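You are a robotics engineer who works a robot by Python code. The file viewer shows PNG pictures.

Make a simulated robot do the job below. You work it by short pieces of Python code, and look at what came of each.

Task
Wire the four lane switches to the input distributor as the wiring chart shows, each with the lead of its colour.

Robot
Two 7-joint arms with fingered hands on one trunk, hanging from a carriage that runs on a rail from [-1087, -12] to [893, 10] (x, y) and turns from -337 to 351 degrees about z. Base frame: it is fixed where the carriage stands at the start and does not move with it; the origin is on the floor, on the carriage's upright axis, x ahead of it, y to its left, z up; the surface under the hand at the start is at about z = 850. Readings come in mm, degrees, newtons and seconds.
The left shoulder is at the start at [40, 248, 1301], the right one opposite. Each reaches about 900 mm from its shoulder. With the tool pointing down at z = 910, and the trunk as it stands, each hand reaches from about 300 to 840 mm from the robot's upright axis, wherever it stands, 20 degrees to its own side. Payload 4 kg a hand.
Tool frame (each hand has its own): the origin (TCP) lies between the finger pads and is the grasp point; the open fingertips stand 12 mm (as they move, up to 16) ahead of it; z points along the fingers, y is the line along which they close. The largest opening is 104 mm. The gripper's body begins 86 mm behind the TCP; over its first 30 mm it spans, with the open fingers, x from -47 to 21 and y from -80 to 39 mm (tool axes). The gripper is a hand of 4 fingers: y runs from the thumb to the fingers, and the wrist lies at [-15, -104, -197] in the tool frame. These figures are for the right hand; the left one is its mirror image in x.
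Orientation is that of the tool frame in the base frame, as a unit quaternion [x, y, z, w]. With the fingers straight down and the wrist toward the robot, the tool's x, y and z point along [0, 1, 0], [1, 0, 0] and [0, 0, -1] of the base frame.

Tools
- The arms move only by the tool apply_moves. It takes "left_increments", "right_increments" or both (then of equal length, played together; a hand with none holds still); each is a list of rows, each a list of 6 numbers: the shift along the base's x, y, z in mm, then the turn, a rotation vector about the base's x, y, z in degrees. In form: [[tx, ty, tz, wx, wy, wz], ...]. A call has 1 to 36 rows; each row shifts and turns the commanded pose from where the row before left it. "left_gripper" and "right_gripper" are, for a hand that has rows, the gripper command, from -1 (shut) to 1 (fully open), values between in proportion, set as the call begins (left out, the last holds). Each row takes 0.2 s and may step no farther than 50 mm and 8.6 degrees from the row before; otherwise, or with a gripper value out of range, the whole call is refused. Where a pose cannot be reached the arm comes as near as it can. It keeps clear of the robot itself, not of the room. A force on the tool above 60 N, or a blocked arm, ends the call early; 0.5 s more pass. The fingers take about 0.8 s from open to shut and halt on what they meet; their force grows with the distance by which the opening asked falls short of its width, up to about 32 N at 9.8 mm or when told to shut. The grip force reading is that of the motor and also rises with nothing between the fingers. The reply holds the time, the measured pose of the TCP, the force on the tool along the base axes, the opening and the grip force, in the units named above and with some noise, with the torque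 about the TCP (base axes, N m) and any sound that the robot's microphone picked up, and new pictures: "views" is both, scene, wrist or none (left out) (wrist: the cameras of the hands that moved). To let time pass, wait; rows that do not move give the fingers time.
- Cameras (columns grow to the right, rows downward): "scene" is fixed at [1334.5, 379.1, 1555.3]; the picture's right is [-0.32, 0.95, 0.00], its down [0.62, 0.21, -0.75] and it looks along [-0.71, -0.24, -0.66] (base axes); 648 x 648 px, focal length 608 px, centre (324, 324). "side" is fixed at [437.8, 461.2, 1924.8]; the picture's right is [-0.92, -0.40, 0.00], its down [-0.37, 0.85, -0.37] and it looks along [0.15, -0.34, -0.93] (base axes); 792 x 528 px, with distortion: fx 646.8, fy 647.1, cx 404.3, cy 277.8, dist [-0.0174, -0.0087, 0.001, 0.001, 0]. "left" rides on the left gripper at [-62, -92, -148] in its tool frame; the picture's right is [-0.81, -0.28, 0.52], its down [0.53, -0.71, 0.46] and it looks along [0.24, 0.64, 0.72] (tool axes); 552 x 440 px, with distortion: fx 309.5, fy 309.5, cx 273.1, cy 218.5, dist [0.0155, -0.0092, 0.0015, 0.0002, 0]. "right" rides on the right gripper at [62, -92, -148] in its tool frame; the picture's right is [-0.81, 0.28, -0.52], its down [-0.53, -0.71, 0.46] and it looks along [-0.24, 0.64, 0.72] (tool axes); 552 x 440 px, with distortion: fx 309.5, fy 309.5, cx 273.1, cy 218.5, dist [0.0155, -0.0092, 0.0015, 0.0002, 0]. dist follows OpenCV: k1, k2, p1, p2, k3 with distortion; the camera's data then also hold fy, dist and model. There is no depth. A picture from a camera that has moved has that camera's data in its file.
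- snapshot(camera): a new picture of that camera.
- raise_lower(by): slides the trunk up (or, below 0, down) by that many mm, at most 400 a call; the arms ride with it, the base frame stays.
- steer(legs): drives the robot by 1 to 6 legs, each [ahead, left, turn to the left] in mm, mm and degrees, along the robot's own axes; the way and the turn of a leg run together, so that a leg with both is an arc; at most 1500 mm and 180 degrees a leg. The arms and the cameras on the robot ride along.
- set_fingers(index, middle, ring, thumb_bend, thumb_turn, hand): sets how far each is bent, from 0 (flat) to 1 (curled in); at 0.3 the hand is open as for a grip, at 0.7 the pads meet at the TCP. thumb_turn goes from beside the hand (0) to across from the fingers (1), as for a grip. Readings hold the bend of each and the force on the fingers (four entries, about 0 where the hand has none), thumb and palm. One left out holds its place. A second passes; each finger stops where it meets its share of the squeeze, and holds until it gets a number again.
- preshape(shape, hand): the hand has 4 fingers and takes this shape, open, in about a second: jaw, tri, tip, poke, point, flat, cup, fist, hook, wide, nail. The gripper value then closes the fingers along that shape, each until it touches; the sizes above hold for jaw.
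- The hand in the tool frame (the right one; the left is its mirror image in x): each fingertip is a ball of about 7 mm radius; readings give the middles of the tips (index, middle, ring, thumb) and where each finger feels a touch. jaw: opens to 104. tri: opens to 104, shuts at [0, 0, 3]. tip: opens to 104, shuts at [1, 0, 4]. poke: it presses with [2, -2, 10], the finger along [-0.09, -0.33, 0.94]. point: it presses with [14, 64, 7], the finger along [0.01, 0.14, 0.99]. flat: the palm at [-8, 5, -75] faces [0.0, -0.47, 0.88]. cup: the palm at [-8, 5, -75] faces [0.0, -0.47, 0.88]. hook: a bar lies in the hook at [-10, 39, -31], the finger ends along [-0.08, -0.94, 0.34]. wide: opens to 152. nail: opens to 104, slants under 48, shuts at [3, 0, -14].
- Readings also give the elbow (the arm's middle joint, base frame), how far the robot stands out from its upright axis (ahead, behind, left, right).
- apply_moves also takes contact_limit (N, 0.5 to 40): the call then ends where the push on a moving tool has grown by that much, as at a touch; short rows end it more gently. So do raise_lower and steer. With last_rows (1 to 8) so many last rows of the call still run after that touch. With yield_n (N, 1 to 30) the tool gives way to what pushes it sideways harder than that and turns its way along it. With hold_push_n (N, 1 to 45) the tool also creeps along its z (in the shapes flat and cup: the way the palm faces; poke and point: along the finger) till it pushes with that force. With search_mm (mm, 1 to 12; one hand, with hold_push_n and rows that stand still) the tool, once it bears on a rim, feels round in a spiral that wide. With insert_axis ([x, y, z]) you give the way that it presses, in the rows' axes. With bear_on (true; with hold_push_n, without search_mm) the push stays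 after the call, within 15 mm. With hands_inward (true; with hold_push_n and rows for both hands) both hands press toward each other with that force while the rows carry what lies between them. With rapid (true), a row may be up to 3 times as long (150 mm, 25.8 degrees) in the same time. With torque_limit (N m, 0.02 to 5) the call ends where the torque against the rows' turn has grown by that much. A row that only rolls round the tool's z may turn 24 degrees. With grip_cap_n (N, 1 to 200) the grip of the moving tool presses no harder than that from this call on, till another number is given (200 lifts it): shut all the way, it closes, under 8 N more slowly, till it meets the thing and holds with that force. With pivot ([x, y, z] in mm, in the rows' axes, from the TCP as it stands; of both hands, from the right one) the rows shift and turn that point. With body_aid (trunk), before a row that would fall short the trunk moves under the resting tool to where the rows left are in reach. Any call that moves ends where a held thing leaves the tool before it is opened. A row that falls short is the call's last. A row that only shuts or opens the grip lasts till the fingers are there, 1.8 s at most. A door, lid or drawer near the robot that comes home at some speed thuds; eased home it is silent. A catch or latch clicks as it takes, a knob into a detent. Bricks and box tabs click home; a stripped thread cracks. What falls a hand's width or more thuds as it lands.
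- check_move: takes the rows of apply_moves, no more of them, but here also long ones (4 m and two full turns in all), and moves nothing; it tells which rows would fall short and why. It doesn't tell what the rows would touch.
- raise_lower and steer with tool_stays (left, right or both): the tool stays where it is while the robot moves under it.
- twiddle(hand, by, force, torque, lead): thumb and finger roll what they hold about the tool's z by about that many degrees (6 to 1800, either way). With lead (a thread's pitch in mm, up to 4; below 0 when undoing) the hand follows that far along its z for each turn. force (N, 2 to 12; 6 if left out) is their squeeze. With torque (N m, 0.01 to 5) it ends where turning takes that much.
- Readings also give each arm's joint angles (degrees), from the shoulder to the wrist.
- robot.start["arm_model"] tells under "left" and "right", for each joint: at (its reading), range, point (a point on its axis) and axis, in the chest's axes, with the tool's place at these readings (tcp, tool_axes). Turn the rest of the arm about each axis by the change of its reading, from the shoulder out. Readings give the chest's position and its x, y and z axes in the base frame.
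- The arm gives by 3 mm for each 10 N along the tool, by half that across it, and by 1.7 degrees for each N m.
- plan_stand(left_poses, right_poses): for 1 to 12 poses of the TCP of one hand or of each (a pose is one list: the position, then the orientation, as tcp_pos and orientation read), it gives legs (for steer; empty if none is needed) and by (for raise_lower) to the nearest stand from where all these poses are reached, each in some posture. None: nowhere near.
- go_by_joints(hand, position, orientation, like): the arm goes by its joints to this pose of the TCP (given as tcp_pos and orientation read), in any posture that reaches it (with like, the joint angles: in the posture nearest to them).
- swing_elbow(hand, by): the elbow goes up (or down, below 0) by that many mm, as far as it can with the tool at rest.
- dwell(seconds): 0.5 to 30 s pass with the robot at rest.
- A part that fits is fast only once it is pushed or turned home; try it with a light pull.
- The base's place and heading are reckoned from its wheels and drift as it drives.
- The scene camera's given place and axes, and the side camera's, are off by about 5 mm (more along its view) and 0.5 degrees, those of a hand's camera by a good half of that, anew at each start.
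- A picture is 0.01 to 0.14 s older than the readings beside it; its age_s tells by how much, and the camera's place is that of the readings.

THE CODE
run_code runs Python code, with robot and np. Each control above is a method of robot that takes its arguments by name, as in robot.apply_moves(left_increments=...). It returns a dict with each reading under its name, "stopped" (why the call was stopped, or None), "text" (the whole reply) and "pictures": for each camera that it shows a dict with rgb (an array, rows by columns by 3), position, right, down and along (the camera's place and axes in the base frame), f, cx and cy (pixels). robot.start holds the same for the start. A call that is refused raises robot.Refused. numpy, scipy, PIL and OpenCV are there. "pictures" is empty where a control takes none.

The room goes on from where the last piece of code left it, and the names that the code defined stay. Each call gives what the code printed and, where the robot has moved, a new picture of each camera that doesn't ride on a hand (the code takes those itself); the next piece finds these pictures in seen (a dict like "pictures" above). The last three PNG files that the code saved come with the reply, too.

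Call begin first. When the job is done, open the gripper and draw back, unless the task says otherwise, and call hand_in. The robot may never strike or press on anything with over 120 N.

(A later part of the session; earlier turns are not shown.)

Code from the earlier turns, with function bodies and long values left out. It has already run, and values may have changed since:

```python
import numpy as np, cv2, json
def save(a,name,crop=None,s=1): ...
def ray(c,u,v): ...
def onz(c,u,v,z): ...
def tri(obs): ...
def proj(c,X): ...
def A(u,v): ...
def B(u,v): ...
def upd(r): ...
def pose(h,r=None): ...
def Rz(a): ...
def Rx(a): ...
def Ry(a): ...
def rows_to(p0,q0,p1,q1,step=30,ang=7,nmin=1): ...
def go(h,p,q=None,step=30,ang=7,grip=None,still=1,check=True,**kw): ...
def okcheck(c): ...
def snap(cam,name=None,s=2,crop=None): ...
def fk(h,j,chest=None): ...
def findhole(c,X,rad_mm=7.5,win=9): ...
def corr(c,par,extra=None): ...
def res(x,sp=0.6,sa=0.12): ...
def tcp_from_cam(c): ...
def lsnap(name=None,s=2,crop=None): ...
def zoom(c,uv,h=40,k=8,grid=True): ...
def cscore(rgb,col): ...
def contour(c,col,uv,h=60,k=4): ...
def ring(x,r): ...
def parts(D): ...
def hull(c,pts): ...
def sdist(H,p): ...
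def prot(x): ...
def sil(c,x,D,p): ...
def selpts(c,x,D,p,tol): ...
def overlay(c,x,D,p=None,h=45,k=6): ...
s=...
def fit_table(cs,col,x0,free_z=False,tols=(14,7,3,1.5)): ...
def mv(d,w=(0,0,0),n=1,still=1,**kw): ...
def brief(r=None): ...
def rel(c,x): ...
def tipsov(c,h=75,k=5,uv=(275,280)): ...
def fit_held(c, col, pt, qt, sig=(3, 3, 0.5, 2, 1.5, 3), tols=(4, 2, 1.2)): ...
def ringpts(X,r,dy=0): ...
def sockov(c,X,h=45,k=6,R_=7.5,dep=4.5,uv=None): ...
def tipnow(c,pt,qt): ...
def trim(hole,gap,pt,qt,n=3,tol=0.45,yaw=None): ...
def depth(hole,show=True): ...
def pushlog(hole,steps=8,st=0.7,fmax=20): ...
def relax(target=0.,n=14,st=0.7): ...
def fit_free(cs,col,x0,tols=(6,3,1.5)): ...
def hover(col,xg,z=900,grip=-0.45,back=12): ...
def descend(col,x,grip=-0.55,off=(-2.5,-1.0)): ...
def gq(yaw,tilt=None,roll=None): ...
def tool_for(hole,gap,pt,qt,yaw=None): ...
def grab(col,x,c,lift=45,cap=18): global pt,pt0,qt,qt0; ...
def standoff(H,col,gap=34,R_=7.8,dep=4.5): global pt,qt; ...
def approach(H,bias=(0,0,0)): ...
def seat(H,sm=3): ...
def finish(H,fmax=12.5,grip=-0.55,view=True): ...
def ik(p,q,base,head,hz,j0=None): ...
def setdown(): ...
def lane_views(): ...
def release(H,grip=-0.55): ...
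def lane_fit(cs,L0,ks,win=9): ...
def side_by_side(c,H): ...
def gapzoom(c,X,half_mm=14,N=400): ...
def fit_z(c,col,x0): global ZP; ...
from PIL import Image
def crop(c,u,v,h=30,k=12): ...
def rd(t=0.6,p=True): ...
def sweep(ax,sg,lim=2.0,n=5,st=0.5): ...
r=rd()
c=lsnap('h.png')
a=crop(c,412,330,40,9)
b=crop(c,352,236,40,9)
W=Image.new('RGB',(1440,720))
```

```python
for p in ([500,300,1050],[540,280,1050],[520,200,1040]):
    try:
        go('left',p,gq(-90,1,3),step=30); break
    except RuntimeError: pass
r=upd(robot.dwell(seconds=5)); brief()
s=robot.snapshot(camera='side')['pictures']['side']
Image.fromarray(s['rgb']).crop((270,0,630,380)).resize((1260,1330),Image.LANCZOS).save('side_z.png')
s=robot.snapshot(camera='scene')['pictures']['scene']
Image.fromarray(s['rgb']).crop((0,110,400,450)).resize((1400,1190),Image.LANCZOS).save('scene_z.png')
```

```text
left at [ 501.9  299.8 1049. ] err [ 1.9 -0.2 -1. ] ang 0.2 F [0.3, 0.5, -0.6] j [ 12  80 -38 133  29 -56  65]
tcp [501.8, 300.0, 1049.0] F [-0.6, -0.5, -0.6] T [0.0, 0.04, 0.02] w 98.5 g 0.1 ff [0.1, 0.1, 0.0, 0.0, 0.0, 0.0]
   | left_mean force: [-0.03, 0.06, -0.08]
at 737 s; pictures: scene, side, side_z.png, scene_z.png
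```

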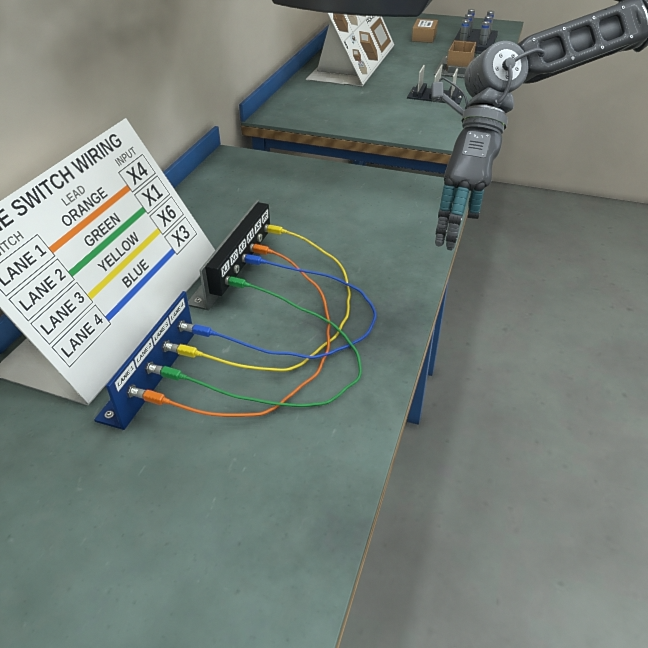

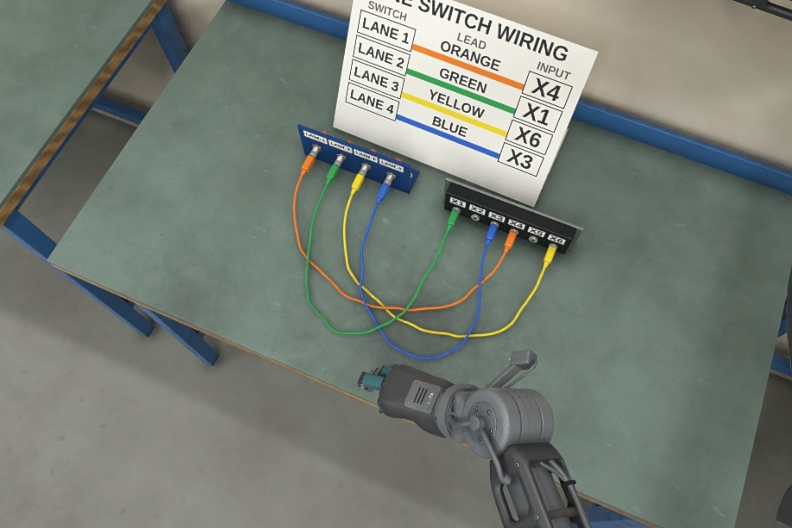

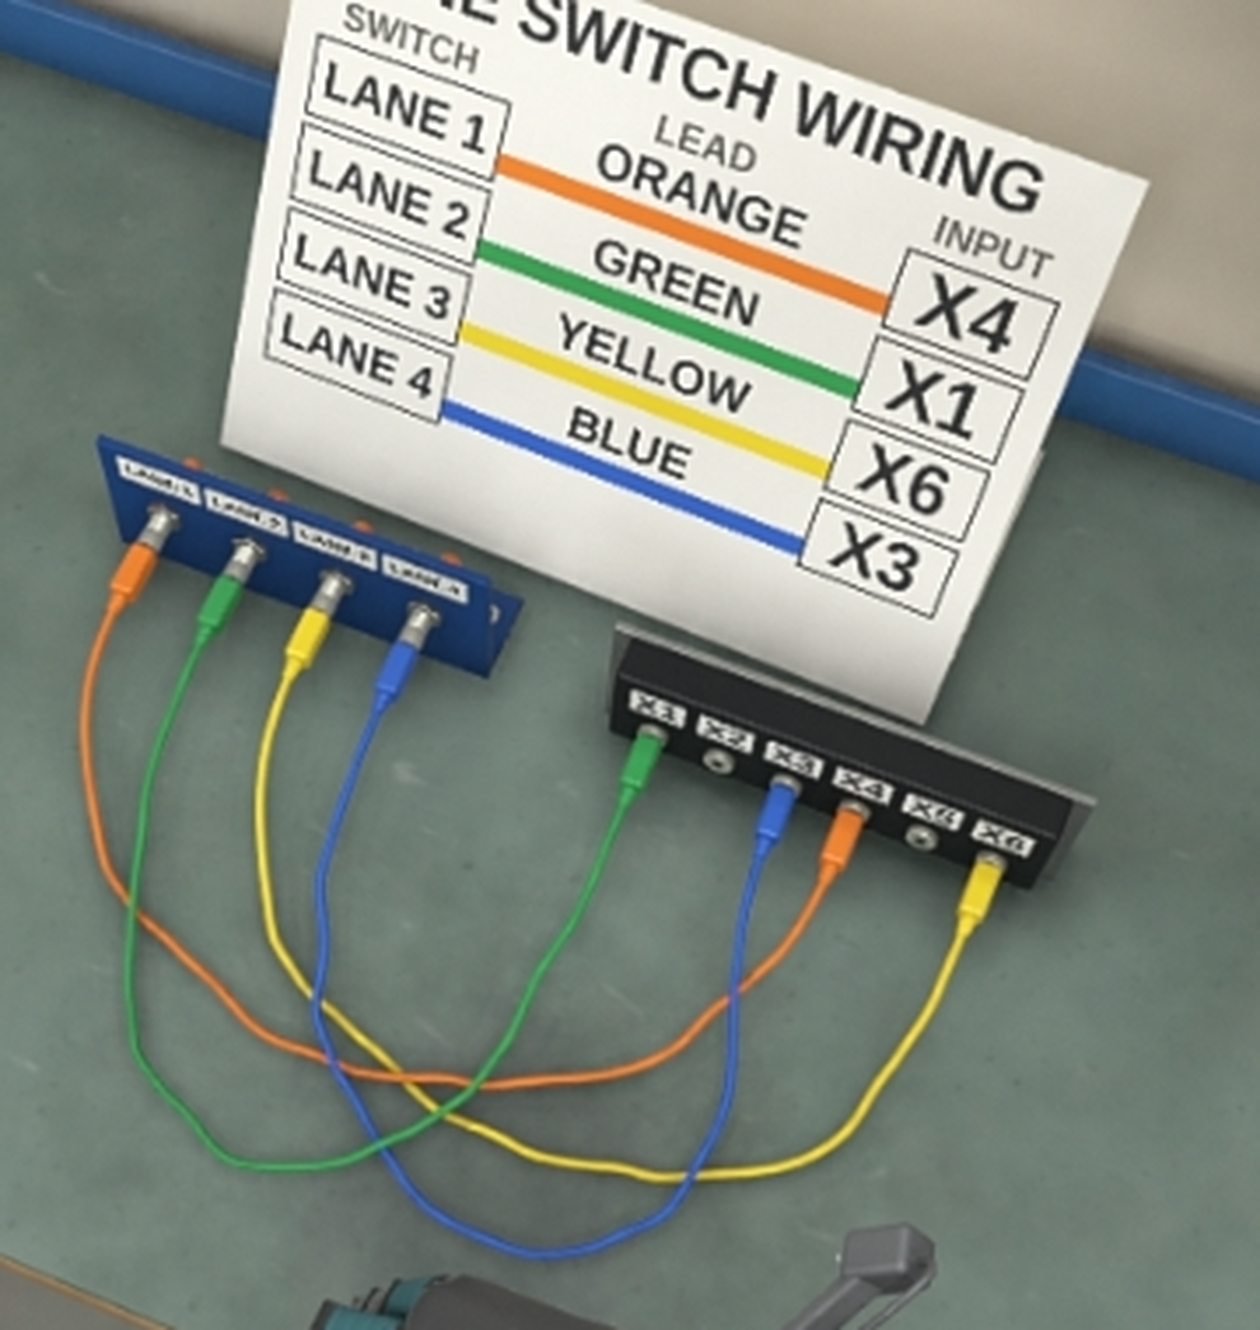

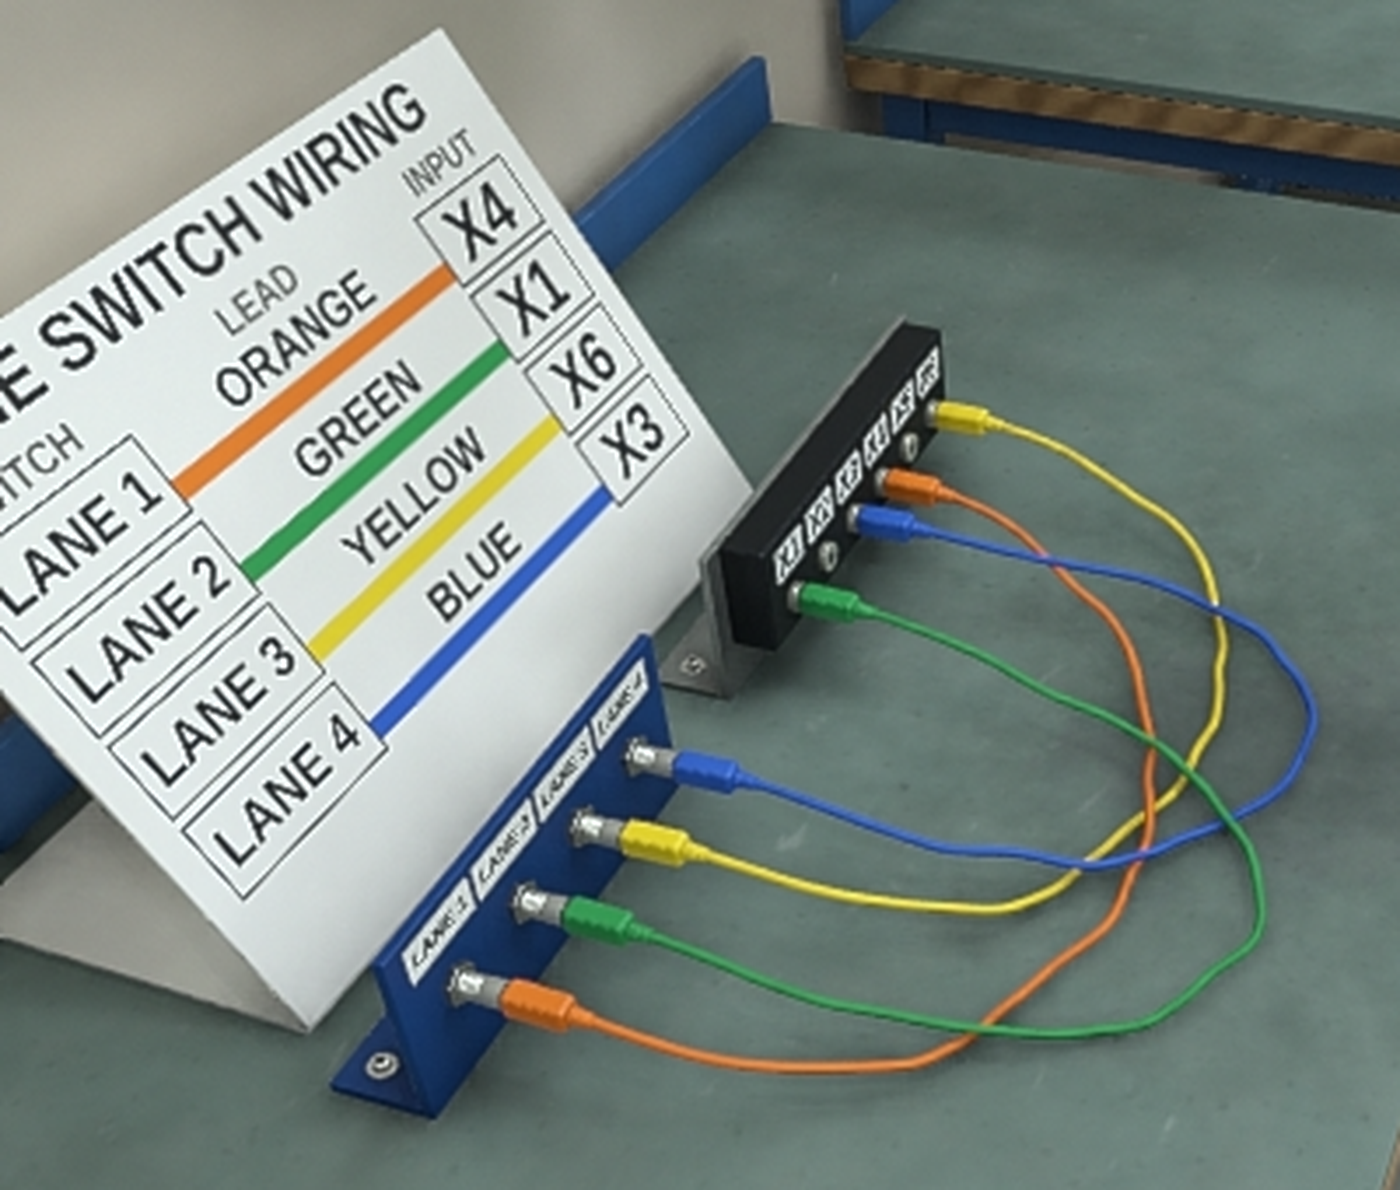

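Request:
hand_in()

```text
Handed in.
```

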